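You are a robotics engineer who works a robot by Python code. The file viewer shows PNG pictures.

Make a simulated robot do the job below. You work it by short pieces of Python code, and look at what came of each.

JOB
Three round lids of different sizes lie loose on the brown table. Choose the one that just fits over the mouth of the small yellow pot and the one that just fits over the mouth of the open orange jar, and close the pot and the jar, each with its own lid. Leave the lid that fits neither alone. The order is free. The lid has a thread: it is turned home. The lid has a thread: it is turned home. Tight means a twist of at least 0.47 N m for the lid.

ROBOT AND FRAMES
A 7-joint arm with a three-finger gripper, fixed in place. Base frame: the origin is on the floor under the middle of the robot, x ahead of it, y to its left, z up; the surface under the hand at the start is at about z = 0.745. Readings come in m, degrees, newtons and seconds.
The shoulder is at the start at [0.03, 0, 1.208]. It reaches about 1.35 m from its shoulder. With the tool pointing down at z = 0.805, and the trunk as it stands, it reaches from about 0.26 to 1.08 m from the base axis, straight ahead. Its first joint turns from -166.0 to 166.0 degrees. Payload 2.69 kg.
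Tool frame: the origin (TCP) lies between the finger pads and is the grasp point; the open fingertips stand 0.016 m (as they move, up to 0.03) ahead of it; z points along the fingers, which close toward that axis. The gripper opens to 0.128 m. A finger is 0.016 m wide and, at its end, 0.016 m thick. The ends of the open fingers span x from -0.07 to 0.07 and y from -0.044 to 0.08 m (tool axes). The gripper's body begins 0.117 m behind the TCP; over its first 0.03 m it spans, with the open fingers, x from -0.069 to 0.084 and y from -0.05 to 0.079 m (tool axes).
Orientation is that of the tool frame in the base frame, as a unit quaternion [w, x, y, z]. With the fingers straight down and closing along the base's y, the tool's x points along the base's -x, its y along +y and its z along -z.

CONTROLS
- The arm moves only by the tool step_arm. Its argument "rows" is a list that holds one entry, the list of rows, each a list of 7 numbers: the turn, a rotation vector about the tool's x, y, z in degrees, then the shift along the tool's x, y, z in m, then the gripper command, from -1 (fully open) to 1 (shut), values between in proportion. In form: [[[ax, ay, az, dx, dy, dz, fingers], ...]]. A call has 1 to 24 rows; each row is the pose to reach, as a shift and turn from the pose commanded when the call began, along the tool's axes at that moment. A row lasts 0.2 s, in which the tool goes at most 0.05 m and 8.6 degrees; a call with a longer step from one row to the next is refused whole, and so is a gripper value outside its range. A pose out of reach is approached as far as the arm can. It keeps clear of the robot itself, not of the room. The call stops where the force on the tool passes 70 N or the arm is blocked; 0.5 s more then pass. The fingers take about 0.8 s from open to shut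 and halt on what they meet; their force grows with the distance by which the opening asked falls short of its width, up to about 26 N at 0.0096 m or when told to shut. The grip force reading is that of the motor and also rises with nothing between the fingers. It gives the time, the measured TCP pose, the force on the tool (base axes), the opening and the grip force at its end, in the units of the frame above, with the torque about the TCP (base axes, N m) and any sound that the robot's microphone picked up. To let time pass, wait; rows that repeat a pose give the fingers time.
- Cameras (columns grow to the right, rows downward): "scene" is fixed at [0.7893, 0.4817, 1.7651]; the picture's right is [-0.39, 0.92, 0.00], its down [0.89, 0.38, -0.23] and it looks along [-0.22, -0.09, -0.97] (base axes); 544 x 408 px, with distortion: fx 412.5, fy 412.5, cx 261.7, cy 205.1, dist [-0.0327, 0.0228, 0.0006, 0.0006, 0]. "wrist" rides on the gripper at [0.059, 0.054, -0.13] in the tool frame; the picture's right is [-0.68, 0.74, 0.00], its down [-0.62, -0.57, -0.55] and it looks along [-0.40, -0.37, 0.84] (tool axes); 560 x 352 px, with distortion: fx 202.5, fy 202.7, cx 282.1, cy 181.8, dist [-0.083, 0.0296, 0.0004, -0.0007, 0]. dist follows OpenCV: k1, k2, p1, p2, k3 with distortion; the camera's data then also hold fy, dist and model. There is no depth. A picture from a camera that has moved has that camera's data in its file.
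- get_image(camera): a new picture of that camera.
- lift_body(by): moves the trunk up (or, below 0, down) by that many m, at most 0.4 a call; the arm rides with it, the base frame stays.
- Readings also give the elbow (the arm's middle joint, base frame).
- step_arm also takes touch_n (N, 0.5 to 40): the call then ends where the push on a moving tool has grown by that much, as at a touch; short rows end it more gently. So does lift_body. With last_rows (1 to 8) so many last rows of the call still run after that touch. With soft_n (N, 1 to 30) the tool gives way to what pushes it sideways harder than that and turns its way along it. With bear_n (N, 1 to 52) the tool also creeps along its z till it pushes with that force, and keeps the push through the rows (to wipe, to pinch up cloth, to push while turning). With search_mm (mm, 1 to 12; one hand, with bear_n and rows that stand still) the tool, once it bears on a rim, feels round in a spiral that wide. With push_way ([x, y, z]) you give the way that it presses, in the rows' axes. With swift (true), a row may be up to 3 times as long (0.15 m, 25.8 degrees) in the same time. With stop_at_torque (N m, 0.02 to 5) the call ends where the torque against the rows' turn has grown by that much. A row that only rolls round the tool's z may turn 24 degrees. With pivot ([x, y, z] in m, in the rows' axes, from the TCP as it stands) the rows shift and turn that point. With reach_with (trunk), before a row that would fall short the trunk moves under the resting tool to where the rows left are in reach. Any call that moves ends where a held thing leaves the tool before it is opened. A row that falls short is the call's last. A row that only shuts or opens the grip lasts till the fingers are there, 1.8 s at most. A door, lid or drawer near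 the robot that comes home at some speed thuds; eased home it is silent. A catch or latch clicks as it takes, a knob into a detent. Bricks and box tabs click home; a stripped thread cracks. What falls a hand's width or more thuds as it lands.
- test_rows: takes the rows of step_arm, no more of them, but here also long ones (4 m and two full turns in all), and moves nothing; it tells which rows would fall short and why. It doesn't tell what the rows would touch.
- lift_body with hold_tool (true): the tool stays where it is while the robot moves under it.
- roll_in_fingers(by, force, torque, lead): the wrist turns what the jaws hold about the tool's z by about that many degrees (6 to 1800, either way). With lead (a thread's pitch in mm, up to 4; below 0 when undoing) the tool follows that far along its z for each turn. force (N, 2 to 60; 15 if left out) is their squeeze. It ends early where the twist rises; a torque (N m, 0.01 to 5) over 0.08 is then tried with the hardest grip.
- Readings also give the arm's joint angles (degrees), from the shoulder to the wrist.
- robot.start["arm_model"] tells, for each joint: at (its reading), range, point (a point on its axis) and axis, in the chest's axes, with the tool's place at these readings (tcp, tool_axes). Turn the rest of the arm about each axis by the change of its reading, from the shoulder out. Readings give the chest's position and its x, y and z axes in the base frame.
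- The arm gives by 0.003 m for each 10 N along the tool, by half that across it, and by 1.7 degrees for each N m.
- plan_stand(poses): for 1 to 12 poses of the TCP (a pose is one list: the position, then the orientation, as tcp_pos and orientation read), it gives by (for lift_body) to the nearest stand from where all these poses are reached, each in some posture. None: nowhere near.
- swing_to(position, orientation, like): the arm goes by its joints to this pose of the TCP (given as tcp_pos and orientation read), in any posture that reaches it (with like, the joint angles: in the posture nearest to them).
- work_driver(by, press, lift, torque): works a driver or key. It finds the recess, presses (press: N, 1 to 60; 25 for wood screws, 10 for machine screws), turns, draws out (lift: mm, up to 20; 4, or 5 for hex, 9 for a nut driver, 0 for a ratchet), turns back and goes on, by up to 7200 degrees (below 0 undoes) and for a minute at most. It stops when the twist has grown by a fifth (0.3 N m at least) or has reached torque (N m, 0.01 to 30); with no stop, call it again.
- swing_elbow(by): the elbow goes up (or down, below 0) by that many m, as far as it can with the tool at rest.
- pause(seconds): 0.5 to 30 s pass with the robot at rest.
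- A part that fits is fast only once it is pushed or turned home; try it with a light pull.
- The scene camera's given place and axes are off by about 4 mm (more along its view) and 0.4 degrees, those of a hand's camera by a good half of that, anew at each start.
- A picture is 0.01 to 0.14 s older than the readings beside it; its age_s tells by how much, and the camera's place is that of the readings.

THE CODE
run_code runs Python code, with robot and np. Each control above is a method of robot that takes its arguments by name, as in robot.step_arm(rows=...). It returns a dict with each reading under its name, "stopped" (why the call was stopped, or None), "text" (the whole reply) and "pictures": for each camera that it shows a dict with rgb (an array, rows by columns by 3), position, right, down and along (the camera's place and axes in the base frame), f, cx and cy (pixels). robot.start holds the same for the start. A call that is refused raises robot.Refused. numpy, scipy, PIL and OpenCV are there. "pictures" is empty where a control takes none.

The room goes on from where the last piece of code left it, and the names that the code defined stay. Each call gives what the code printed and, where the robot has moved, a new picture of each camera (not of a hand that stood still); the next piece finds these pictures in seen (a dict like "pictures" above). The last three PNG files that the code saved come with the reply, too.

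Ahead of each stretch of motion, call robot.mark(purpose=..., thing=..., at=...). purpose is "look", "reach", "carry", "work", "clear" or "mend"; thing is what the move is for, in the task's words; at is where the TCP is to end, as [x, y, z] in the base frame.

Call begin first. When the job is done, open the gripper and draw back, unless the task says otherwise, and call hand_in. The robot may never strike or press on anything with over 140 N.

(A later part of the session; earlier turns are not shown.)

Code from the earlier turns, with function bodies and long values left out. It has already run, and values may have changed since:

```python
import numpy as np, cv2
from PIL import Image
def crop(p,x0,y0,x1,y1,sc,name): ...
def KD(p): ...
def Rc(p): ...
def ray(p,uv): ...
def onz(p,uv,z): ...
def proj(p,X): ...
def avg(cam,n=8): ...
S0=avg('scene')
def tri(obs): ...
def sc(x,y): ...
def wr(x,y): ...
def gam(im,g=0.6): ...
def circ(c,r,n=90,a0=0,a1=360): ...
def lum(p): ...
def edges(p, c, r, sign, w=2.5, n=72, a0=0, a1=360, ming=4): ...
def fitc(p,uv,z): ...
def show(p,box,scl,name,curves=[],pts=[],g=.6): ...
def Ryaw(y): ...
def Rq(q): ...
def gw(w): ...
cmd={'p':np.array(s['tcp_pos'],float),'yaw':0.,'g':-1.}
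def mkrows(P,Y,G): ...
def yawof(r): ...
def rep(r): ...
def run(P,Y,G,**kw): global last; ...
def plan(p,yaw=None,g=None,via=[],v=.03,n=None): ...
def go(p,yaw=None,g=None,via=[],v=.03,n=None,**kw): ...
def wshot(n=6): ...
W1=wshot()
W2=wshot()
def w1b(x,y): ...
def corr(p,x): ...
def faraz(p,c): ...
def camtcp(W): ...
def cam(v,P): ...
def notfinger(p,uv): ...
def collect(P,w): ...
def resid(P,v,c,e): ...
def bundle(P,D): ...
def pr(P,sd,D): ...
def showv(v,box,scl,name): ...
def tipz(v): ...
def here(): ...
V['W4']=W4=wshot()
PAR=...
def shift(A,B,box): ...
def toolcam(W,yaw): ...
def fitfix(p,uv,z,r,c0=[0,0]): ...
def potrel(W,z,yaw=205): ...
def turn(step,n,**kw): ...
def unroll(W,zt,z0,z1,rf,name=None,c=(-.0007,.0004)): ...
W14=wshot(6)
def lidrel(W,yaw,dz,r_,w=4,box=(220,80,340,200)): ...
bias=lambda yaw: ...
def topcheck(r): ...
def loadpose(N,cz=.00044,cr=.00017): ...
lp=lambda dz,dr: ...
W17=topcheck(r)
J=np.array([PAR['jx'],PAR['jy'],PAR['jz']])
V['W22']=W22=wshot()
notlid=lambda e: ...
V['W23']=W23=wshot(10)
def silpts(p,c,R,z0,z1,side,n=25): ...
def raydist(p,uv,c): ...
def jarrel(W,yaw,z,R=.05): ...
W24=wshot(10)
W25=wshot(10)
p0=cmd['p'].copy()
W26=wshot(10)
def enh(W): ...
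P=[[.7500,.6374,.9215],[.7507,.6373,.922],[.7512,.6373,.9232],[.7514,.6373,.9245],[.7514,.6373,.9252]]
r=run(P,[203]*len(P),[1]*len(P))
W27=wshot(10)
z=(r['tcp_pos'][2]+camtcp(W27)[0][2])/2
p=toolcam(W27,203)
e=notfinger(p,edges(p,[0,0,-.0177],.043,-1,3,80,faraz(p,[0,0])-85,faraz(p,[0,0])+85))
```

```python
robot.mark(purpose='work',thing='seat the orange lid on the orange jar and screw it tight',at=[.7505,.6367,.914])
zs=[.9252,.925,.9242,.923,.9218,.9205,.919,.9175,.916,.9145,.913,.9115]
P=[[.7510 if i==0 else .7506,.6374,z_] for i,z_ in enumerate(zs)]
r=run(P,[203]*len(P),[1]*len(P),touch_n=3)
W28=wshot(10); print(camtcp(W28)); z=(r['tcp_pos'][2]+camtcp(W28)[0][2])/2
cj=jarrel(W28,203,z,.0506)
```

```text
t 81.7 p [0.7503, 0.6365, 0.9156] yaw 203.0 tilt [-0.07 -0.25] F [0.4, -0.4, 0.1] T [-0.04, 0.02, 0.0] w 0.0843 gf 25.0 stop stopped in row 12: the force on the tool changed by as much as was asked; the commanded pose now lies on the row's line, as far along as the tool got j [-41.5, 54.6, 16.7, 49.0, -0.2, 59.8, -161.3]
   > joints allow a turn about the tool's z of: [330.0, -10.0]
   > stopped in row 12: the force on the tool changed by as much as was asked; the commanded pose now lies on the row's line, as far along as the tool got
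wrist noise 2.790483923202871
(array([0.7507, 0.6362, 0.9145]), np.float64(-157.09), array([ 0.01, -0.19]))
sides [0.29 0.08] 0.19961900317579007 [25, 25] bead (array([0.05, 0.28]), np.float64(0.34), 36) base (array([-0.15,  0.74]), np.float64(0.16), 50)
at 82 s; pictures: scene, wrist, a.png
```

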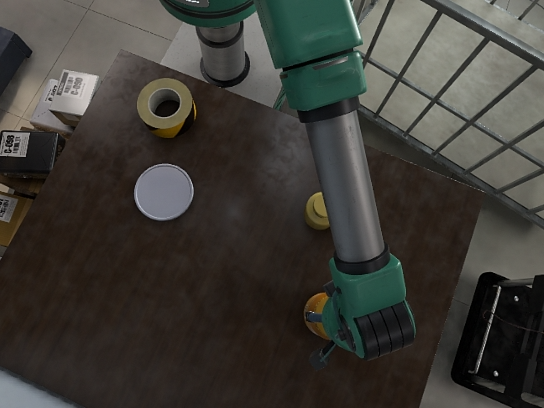

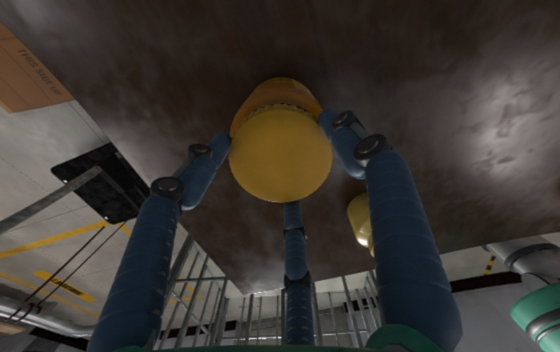

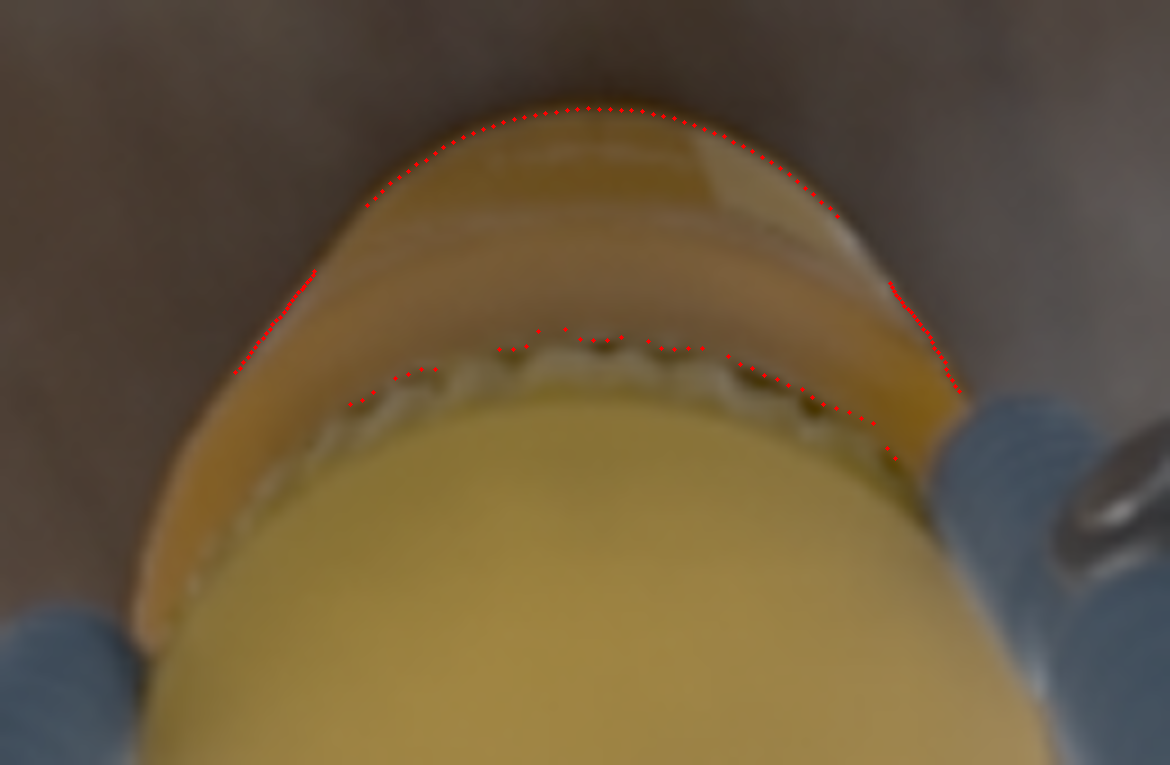

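```python
cmd['p'][2]=.9148; rad=np.array([.7206,.637,0]); rad/=np.linalg.norm(rad)
p0=cmd['p'].copy(); n=22
r=run([p0-rad*.0012*min(1,(i+1)/2) for i in range(n)],[203-10*(i+1) for i in range(n)],[1]*n,bear_n=10,stop_at_torque=.15)
if r['stopped']: cmd['yaw']=yawof(r)
W29=wshot(6); print(camtcp(W29))
def label(W,c,name=None):
    # jar's wall unrolled by base azimuth
    p=corr(W,np.array([PAR['w%d'%i] for i in range(6)])); a=np.radians(np.arange(0,360,.25)); zs=np.linspace(.86,.75,110)
    X=np.stack([c[0]+.0506*np.cos(a)[None]+0*zs[:,None],c[1]+.0506*np.sin(a)[None]+0*zs[:,None],zs[:,None]+0*a[None]],-1)
    uv=proj(p,X.reshape(-1,3)).reshape(110,-1,2).astype(np.float32)
    im=cv2.remap(gam(W['f32']),uv[...,0],uv[...,1],cv2.INTER_CUBIC)
    vis=((p['position'][:2]-X[...,:2])*(X[...,:2]-c[:2])).sum(-1)>0; im[~vis]=0; im[:6,::40]=255; return im
def labels(W): Image.fromarray(np.vstack([label(W1,J),label(W2,J),label(W4,J),label(W28,J),label(W,(camtcp(W)[0]+W['tcp'])/2)])).save('a.png')
labels(W29)
```

```text
t 88.1 p [0.7508, 0.6373, 0.913] yaw -16.9 tilt [-0.05  0.47] F [-2.1, 0.3, 8.8] T [0.18, 0.17, 0.1] w 0.0843 gf 24.7 stop None j [-41.4, 54.5, 16.9, 49.2, 0.4, 59.2, 58.1]
   > joints allow a turn about the tool's z of: [110.0, -230.0]
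wrist noise 3.621393843102421
(array([0.7489, 0.6373, 0.912 ]), np.float64(-16.94), array([-0.12,  0.31]))
at 88 s; pictures: scene, wrist, a.png
```

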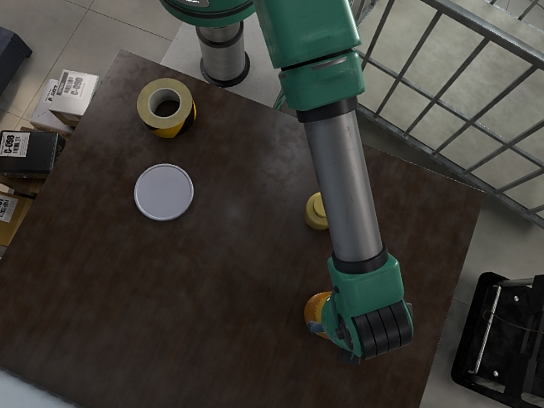

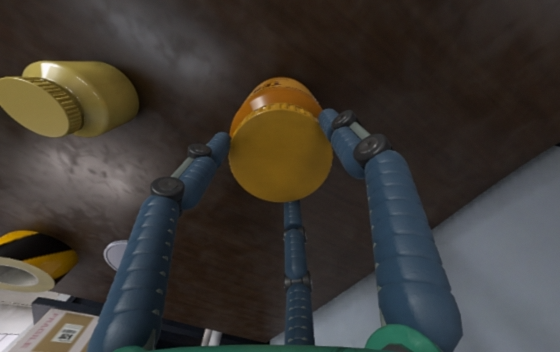

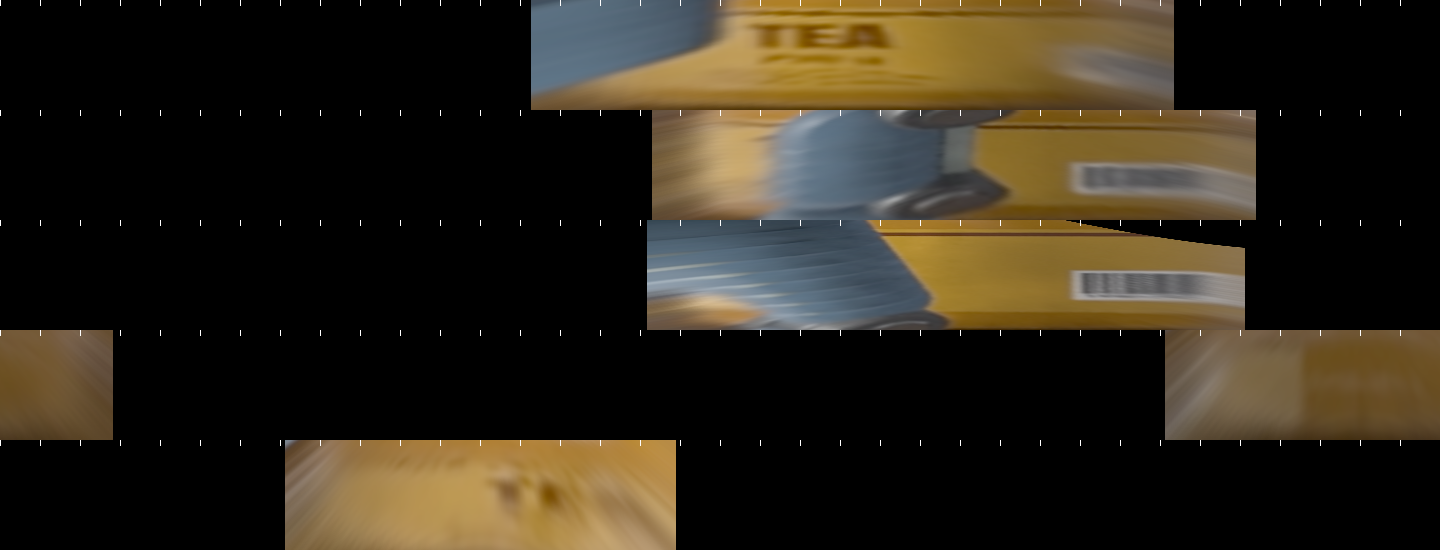

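```python
cj=jarrel(W29,203,.9125,.0506)
p=toolcam(W29,203); e=notfinger(p,edges(p,[0,0,-.0177],.043,-1,3,80,faraz(p,[0,0])-85,faraz(p,[0,0])+85)); print('lid',fitfix(p,e,-.0177,.043))
S3=avg('scene',4)
Image.fromarray(np.hstack([cv2.resize(gam(S['f32'])[280:350,295:365],None,fx=8,fy=8,interpolation=cv2.INTER_CUBIC) for S in(S0,S3)])).save('c.png')
Image.fromarray(np.vstack([label(W1,J),label(W14,J),label(W17,J),label(W22,J),label(W29,camtcp(W29)[0])])).save('b.png')
```

```text
sides [0.81 0.19] 0.2367210897132086 [25, 24] bead (array([0.18, 0.06]), np.float64(0.63), 27) base (array([-0.08,  0.75]), np.float64(0.15), 50)
lid (array([0.17, 0.4 ]), np.float64(0.1), 71)
scene noise 0.6036581905711768
at 88 s; pictures: a.png, c.png, b.png
```

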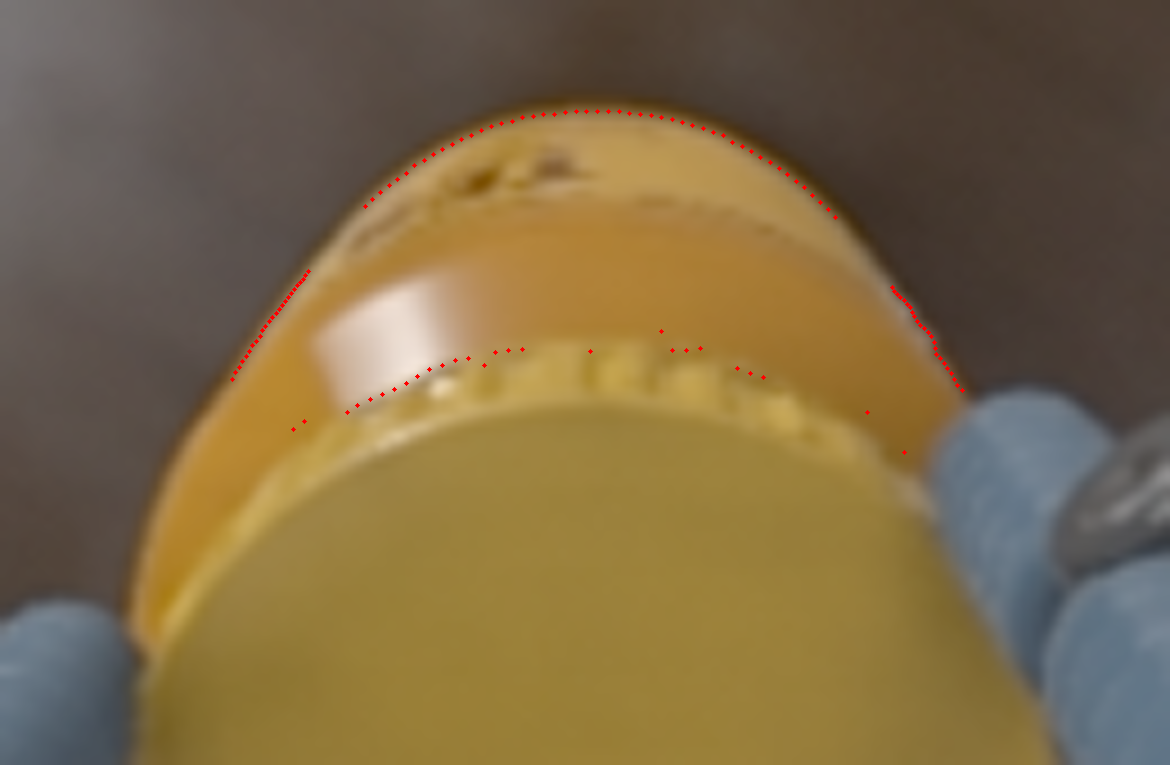

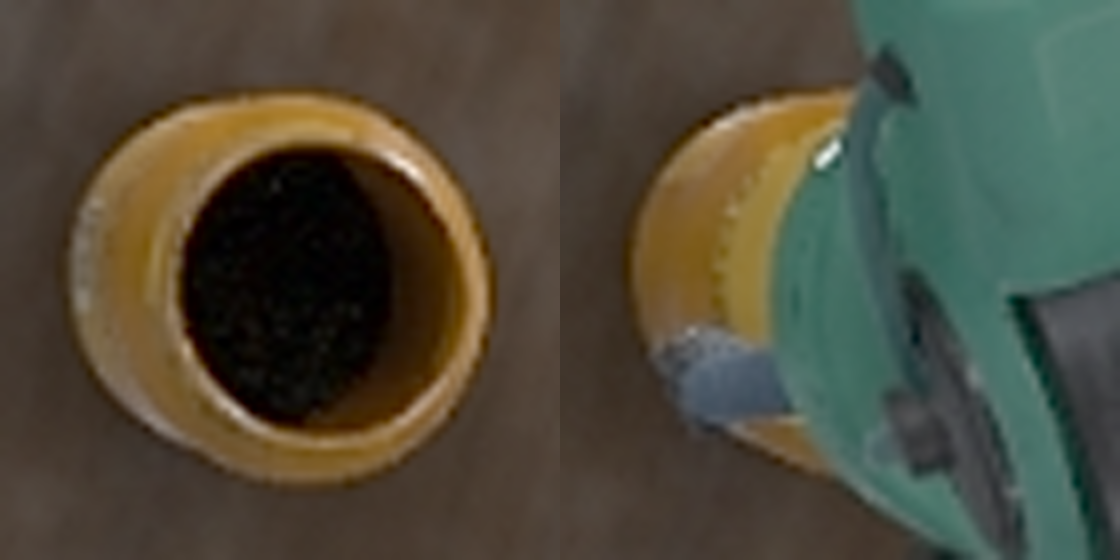

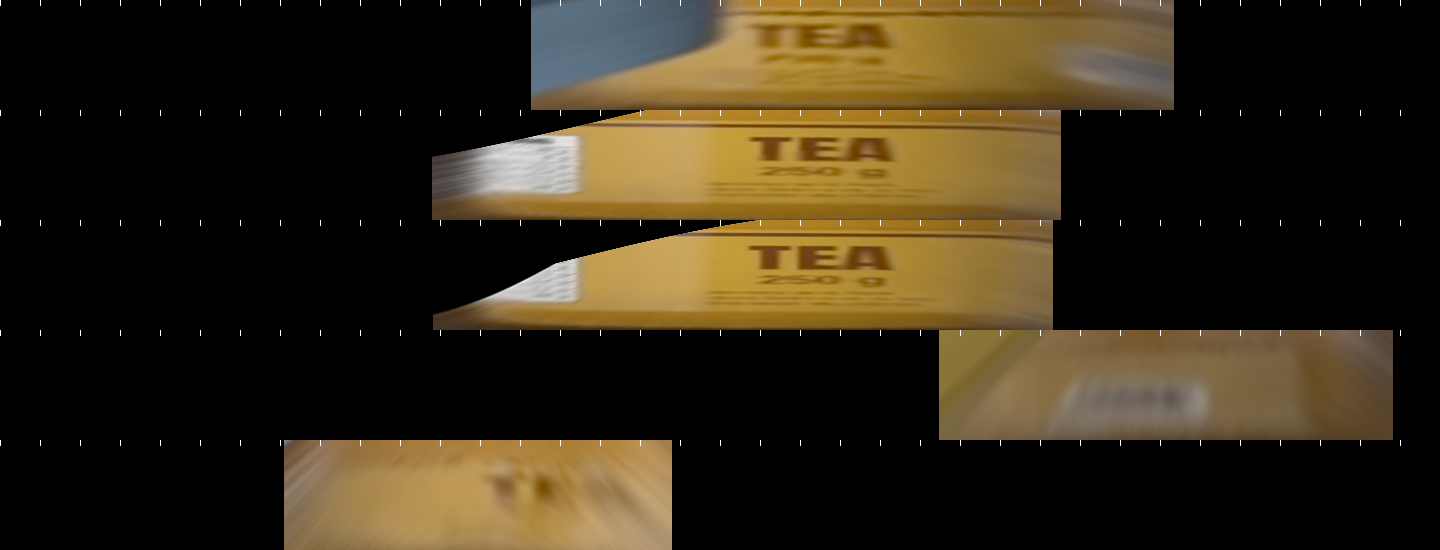

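```python
robot.mark(purpose='mend',thing='turn the orange jar back as it stood',at=[.7506,.6374,.913])
cmd['p'][2]=.9072; y0=cmd['yaw']
P=[cmd['p']+rad*.0006+[0,0,.0038]]+[cmd['p']+rad*.0012+[0,0,.0072]]*8
Y=[y0,y0]+[y0+d for d in(6,17,30,43,56,66,72)]
r=run(P,Y,[1]*9)
W30=wshot(6); print(camtcp(W30))
cj=jarrel(W30,203,.9125,.0506)
Image.fromarray(np.vstack([label(W14,J),label(W30,camtcp(W30)[0])])).save('b.png')
```

```text
t 90.2 p [0.7503, 0.6375, 0.9148] yaw 55.0 tilt [ 0.   -0.26] F [-0.9, -0.9, -0.7] T [-0.01, -0.01, 0.06] w 0.0843 gf 25.0 stop None j [-41.5, 54.7, 16.6, 48.9, -0.2, 59.9, -13.5]
   > joints allow a turn about the tool's z of: [180.0, -150.0]
wrist noise 3.361214218320527
(array([0.7501, 0.637 , 0.9147]), np.float64(55.08), array([ 0.  , -0.28]))
sides [0.73 0.13] 0.23659683971111983 [25, 25] bead (array([1.32, 1.4 ]), np.float64(0.74), 26) base (array([-0.23,  0.75]), np.float64(0.17), 50)
at 90 s; pictures: scene, wrist, a.png, b.png
```

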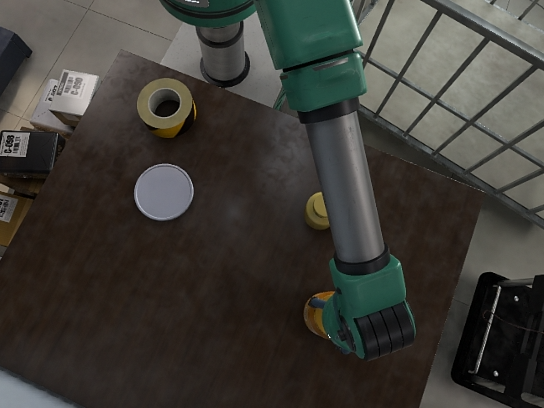

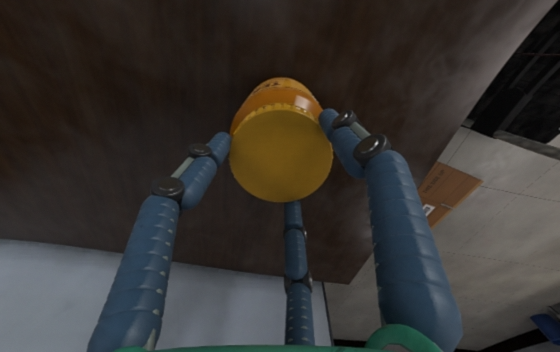

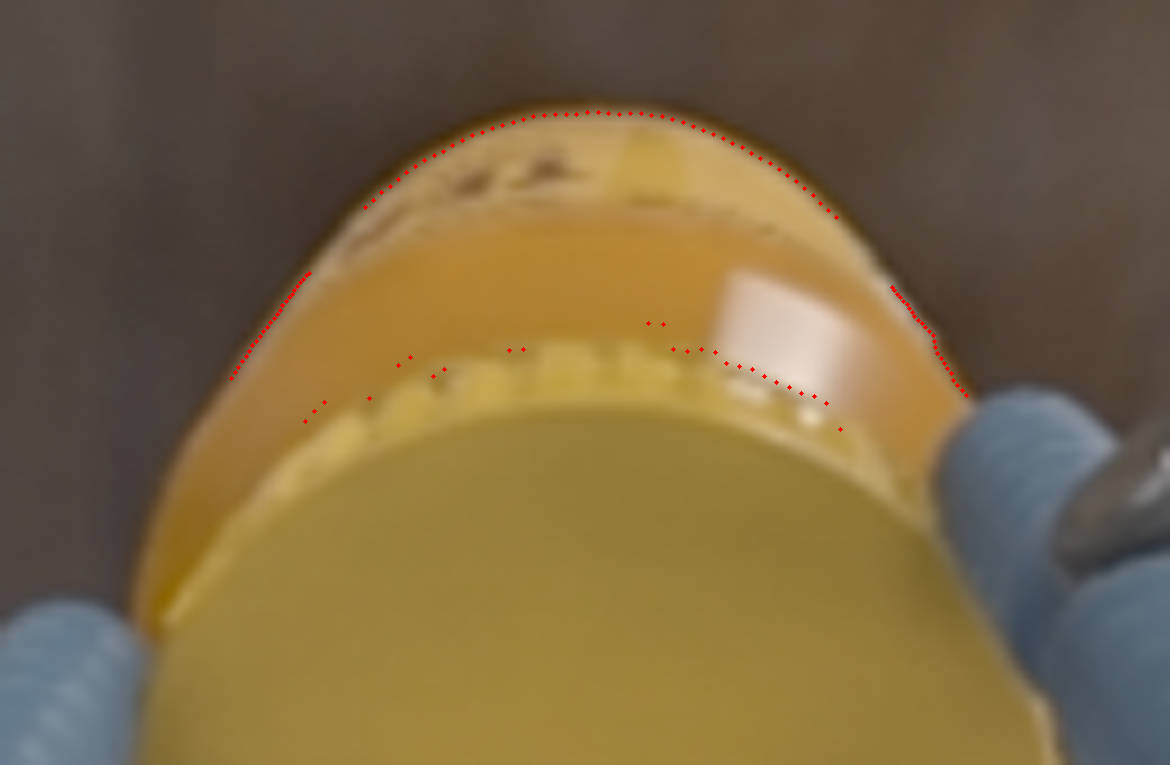

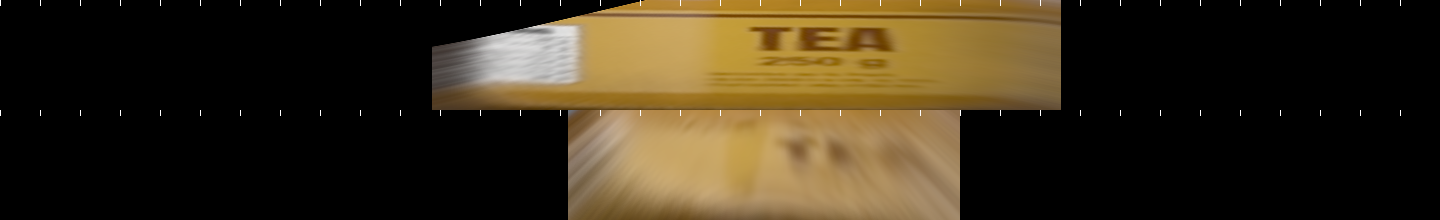

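```python
robot.mark(purpose='reach',thing='the top of the orange lid, to press the jar on the table while tightening',at=[.7506,.6374,.924])
xy=cmd['p'][:2].copy(); y0=cmd['yaw']; go_=gw(.097)
zs=[.9123,.9123,.9123,.917,.924,.930,.932,.931,.928]
Y=[y0,y0,y0,y0+3,y0+10,y0+18,y0+26,y0+32,y0+35]
G=[1,1,go_,go_,go_,go_,gw(.09),gw(.072),gw(.06)]
r=run([[*xy,z_] for z_ in zs],Y,G)
W31=wshot(6); print(camtcp(W31)); z=(r['tcp_pos'][2]+camtcp(W31)[0][2]+.9283)/3
c=lidrel(W31,cmd['yaw'],.8948-z,.043,box=(210,70,350,215))
p=toolcam(W31,cmd['yaw']); a=faraz(p,[0,0])+180
print('base',fitfix(p,edges(p,[*c,.749-z],.0506,-1,3,50,a-45,a+45,ming=2),.749-z,.0506))
```

```text
t 92.7 p [0.7503, 0.6372, 0.9269] yaw 90.0 tilt [ 0.08 -0.08] F [0.0, -0.1, 0.3] T [0.03, 0.01, -0.02] w 0.0593 gf 0.0 stop None j [-41.5, 53.8, 16.5, 49.4, -0.2, 60.3, -48.5]
   > joints allow a turn about the tool's z of: [220.0, -120.0]
wrist noise 2.9693326145975774
(array([0.7489, 0.6355, 0.9277]), np.float64(90.15), array([ 0.09, -0.04]))
lid (array([1.85, 0.11]), np.float64(0.14), 38) (array([ 0.0016, -0.0002,  0.0433]), np.float64(0.00012), 38)
base (array([ 1.08, -0.22]), np.float64(0.2), 50)
at 93 s; pictures: scene, wrist, a.png
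```

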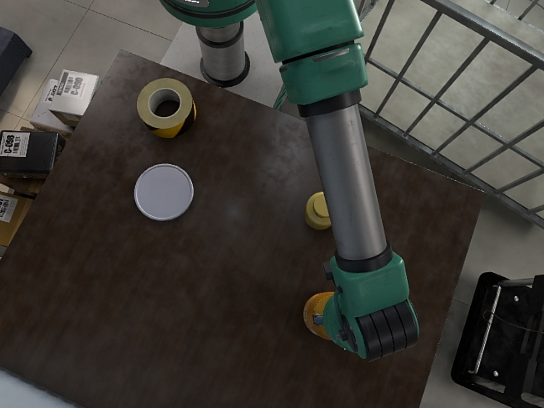

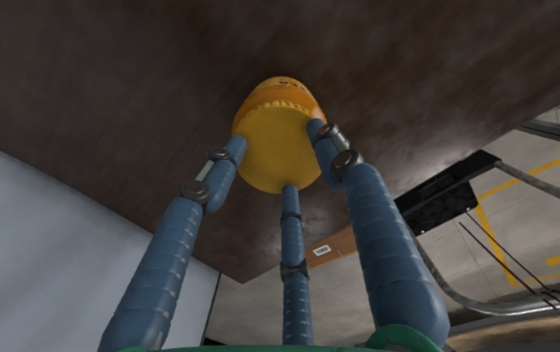

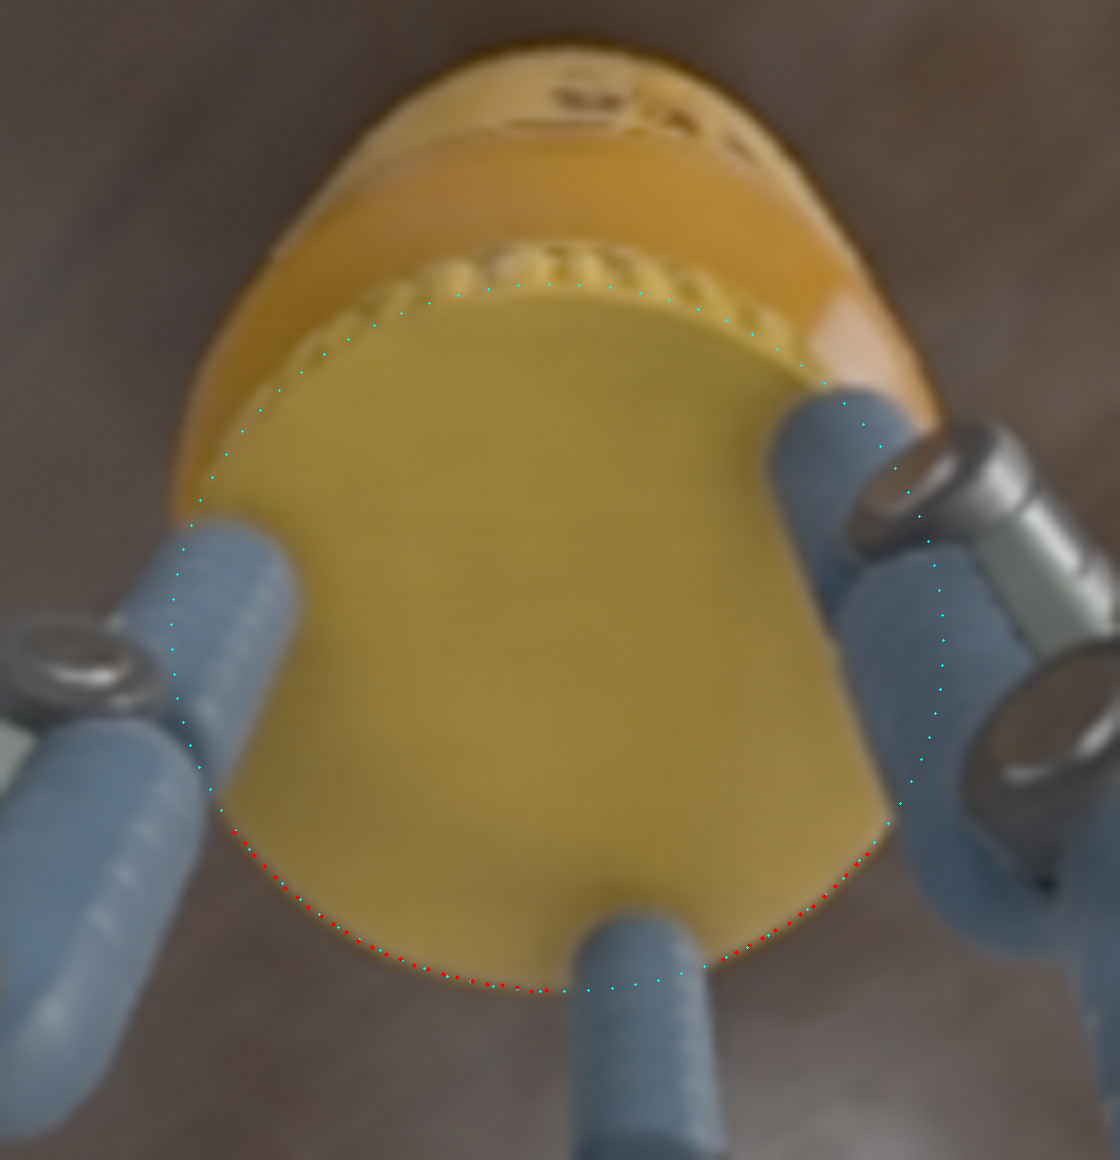

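```python
robot.mark(purpose='work',thing='press on the orange lid and turn it tight on the orange jar',at=[.751,.6374,.924])
base=np.array([.7510,.6374,.9245])
P=[lp(-1,0),lp(3,.4),lp(8,1.4),lp(14,2.6)]+[lp(20,3.8)]*4
r=run(P,[cmd['yaw']]*len(P),[cmd['g']]*len(P))
W32=wshot(6); print(camtcp(W32))
c=lidrel(W32,cmd['yaw'],-.0294,.043,box=(210,70,350,215))
```

```text
t 94.3 p [0.7519, 0.6366, 0.926] yaw 89.9 tilt [0.24 0.24] F [0.4, 1.0, 34.2] T [-0.13, 0.24, 0.02] w 0.0608 gf 3.4 stop None j [-41.5, 54.0, 16.6, 49.3, 0.0, 59.9, -48.5]
   > mean force: [-0.57, 1.02, 34.22]
   > joints allow a turn about the tool's z of: [220.0, -120.0]
wrist noise 1.4802317634972588
(array([0.7501, 0.6374, 0.9259]), np.float64(90.05), array([0.3 , 0.14]))
lid (array([ 0.4, -1.5]), np.float64(0.12), 38) (array([ 0.0006, -0.0013,  0.0428]), np.float64(0.00011), 38)
at 94 s; pictures: scene, wrist, a.png
```

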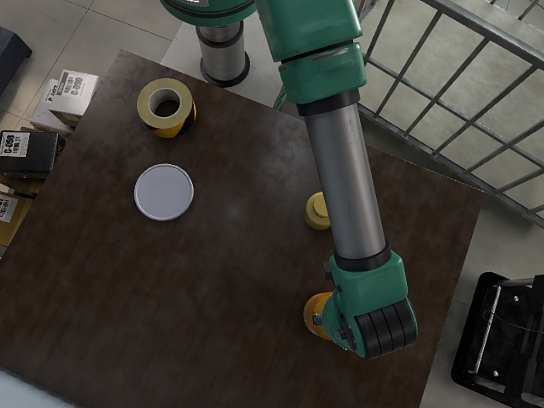

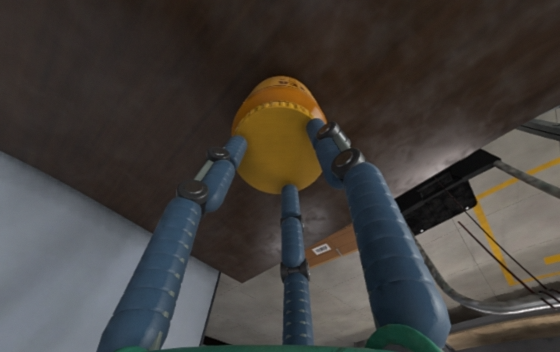

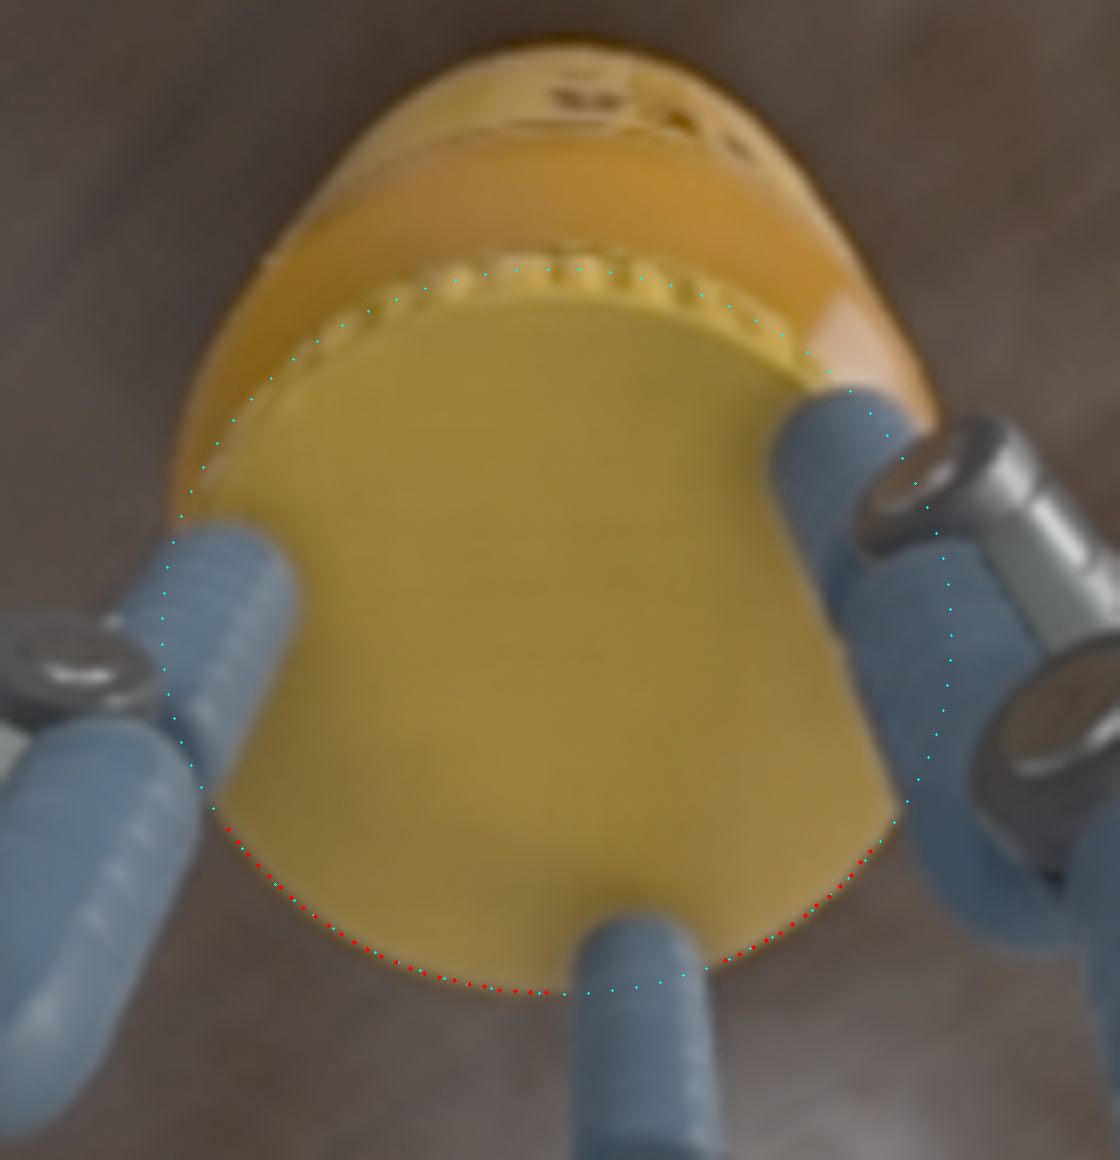

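```python
y0=cmd['yaw']
P=[lp(26,4.9),lp(31.5,5.9)]+[lp(36,6.8)]*11
Y=[y0]*3+[y0-2*(i+1) for i in range(10)]
r=run(P,Y,[cmd['g']]*len(P),stop_at_torque=.7)
W33=wshot(6); print(camtcp(W33))
c=lidrel(W33,cmd['yaw'],-.0305,.043,box=(210,70,350,215))
Image.fromarray(np.vstack([label(W14,J)]+[label(W,camtcp(W)[0]) for W in(W32,W33)])).save('b.png')
```

```text
t 97.2 p [0.7502, 0.6372, 0.9245] yaw 70.5 tilt [0.35 0.1 ] F [-1.9, -1.3, 58.7] T [-0.42, 0.39, 0.07] w 0.0634 gf 8.6 stop None j [-41.5, 54.5, 16.4, 48.8, -0.1, 60.2, -28.9]
   > joints allow a turn about the tool's z of: [200.0, -140.0]
wrist noise 2.6769035187956014
(array([0.7505, 0.6375, 0.9253]), np.float64(70.37), array([0.28, 0.04]))
lid (array([ 1.05, -1.05]), np.float64(0.14), 42) (array([ 0.0009, -0.0011,  0.0431]), np.float64(0.00013), 42)
at 97 s; pictures: scene, wrist, a.png, b.png
```

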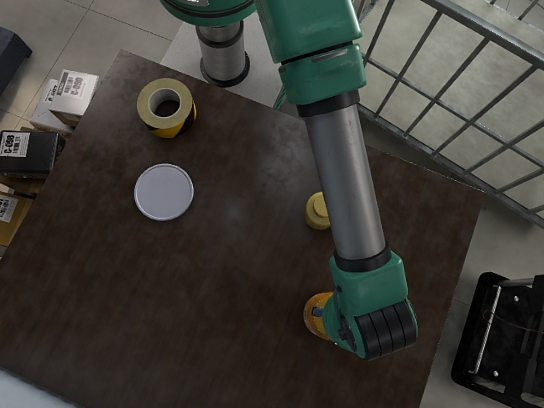

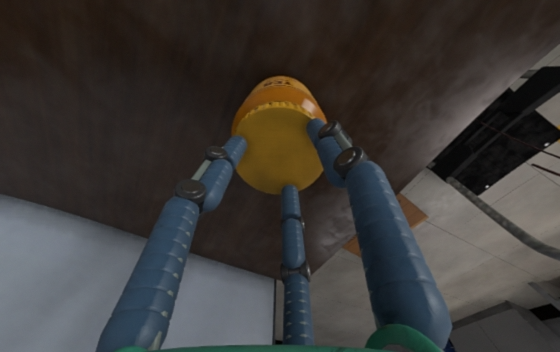

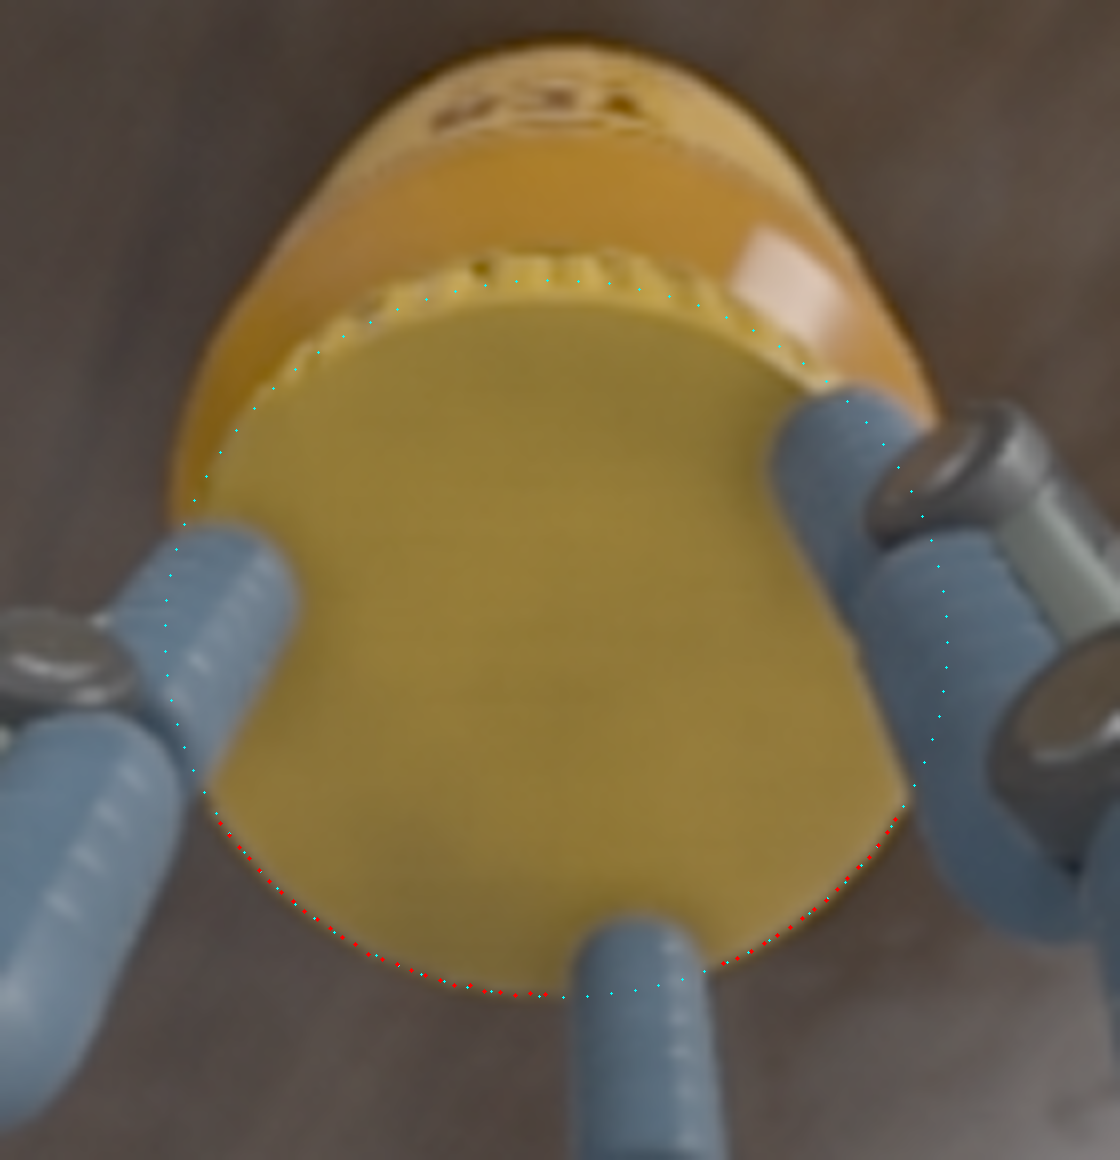

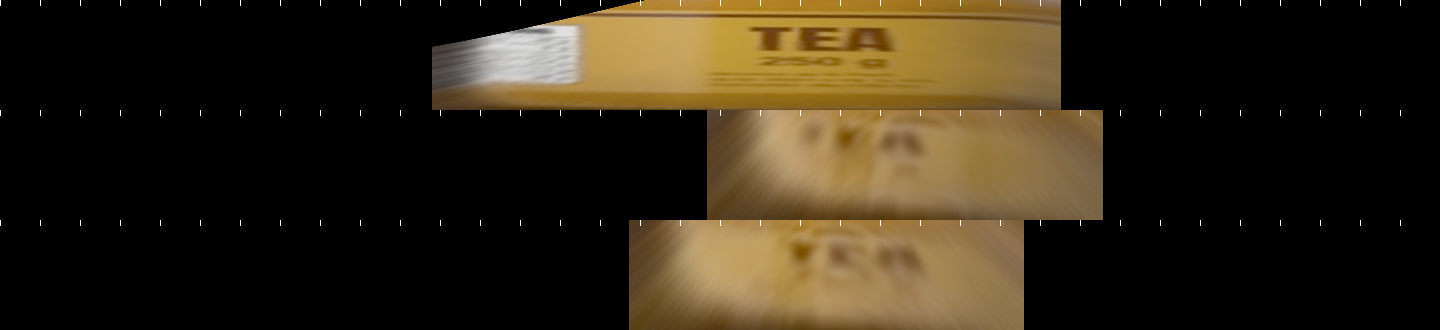

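```python
def pressturn(step,n,dz,dr,st):
    y0=cmd['yaw']
    r=run([lp(dz,dr)]*n,[y0-step*(i+1) for i in range(n)],[cmd['g']]*n,stop_at_torque=st)
    if r['stopped']: cmd['yaw']=yawof(r)
    W=wshot(6); print(camtcp(W))
    lidrel(W,cmd['yaw'],-.0305,.043,box=(210,70,350,215))
    Image.fromarray(np.vstack([label(W14,J)]+[label(k,camtcp(k)[0]) for k in(W33,W)])).save('b.png')
    return r,W
r,W34=pressturn(4,15,34.5,6.7,.55)
```

```text
t 100.5 p [0.7502, 0.6373, 0.924] yaw 10.2 tilt [0.45 0.15] F [3.9, -0.1, 54.2] T [-0.39, 0.29, 0.09] w 0.0624 gf 7.3 stop None j [-41.5, 54.2, 16.6, 49.1, -0.2, 59.8, 31.3]
   > joints allow a turn about the tool's z of: [140.0, -200.0]
wrist noise 2.1226334619506644
(array([0.7503, 0.6374, 0.9256]), np.float64(10.47), array([0.48, 0.18]))
lid (array([-0.57, -1.46]), np.float64(0.11), 40) (array([-0.0005, -0.0015,  0.0429]), np.float64(0.00011), 40)
at 100 s; pictures: scene, wrist, a.png, b.png
```

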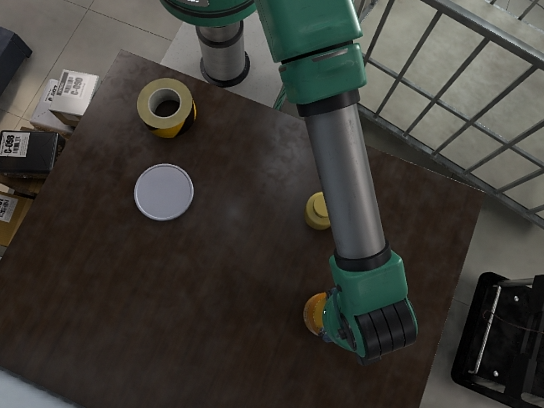

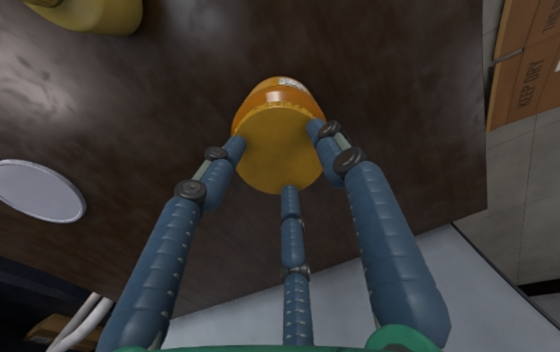

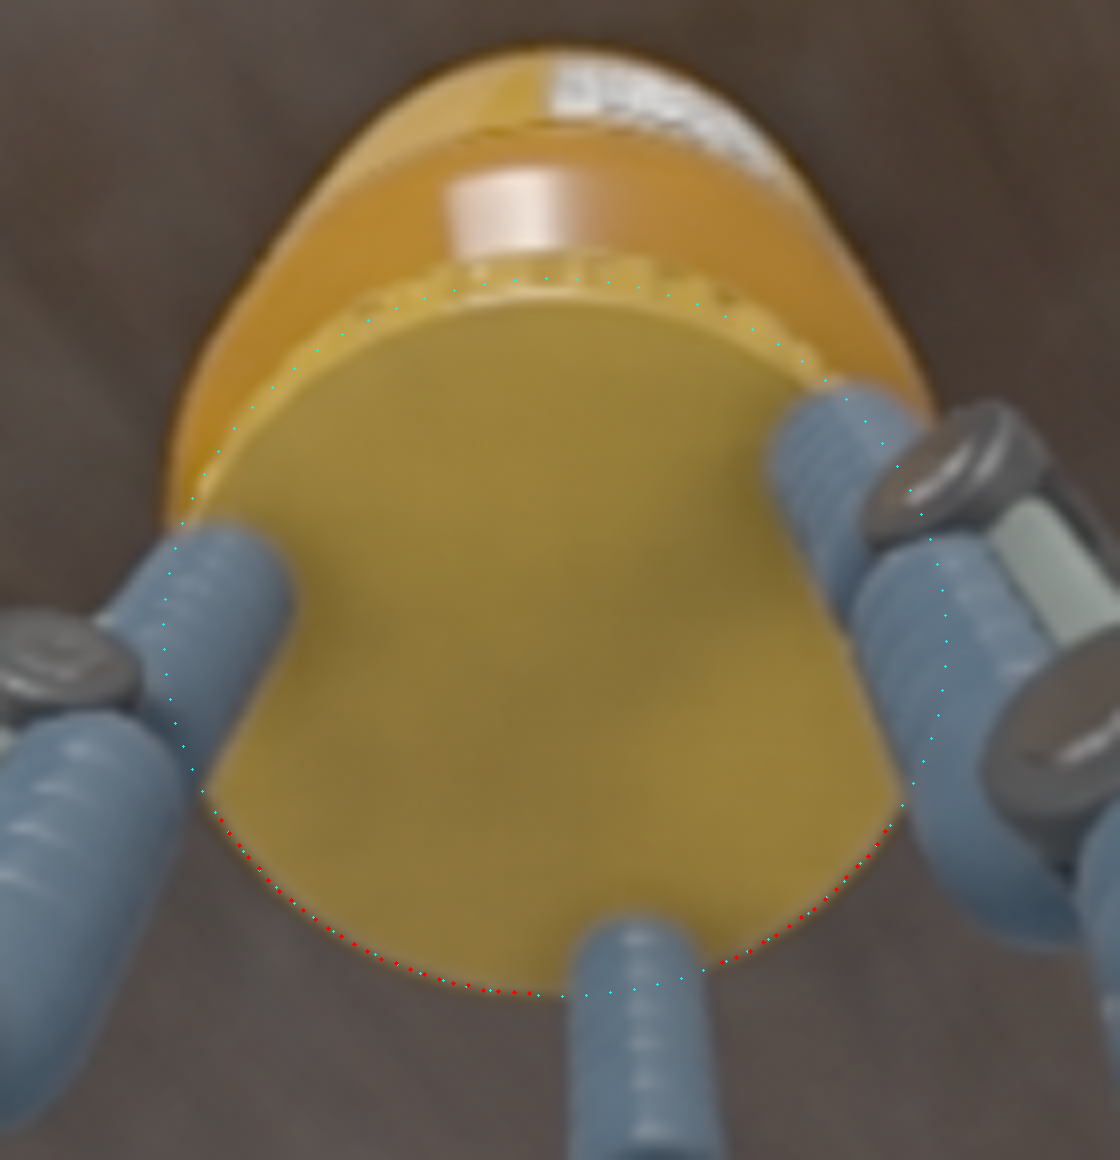

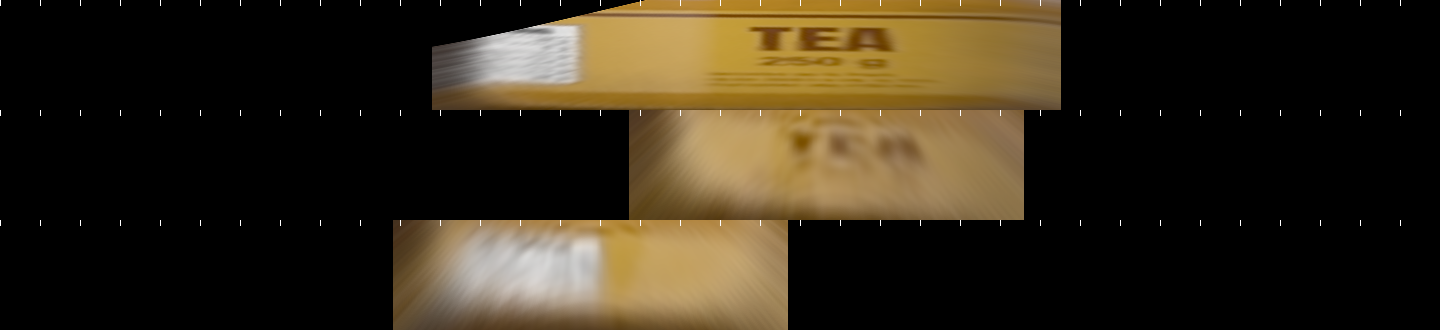

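```python
def pressturn(step,n,dz,dr,st,sh=(0,0)):
    global base
    y0=cmd['yaw']; sh=np.array([*sh,0])/1e3
    r=run([lp(dz,dr)+sh*(i+1)/n for i in range(n)],[y0-step*(i+1) for i in range(n)],[cmd['g']]*n,stop_at_torque=st)
    base=base+sh
    if r['stopped']: cmd['yaw']=yawof(r)
    W=wshot(6); print(camtcp(W))
    lidrel(W,cmd['yaw'],-.0305,.043,box=(210,70,350,215))
    Image.fromarray(np.vstack([label(W14,J)]+[label(k,camtcp(k)[0]) for k in(W34,W)])).save('b.png')
    return r,W
r,W35=pressturn(3.5,14,35.3,6.6,.55,(1.4,-.4))
```

```text
t 105.1 p [0.7543, 0.6352, 0.9268] yaw -36.8 tilt [0.18 0.18] F [0.2, 1.4, 5.8] T [-0.04, 0.0, 0.05] w 0.0596 gf 0.4 stop stopped in row 14: the torque grew by the amount asked; the commanded pose is now the measured one j [-41.3, 54.3, 16.3, 48.9, 0.0, 60.4, 78.2]
   > joints allow a turn about the tool's z of: [90.0, -250.0]
   > stopped in row 14: the torque grew by the amount asked; the commanded pose is now the measured one
wrist noise 2.752603339282221
(array([0.7534, 0.6361, 0.9257]), np.float64(-36.88), array([0.1 , 0.07]))
lid (array([-4.11, -2.11]), np.float64(0.12), 37) (array([-0.004 , -0.0025,  0.0427]), np.float64(0.00011), 37)
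at 105 s; pictures: scene, wrist, a.png, b.png
```

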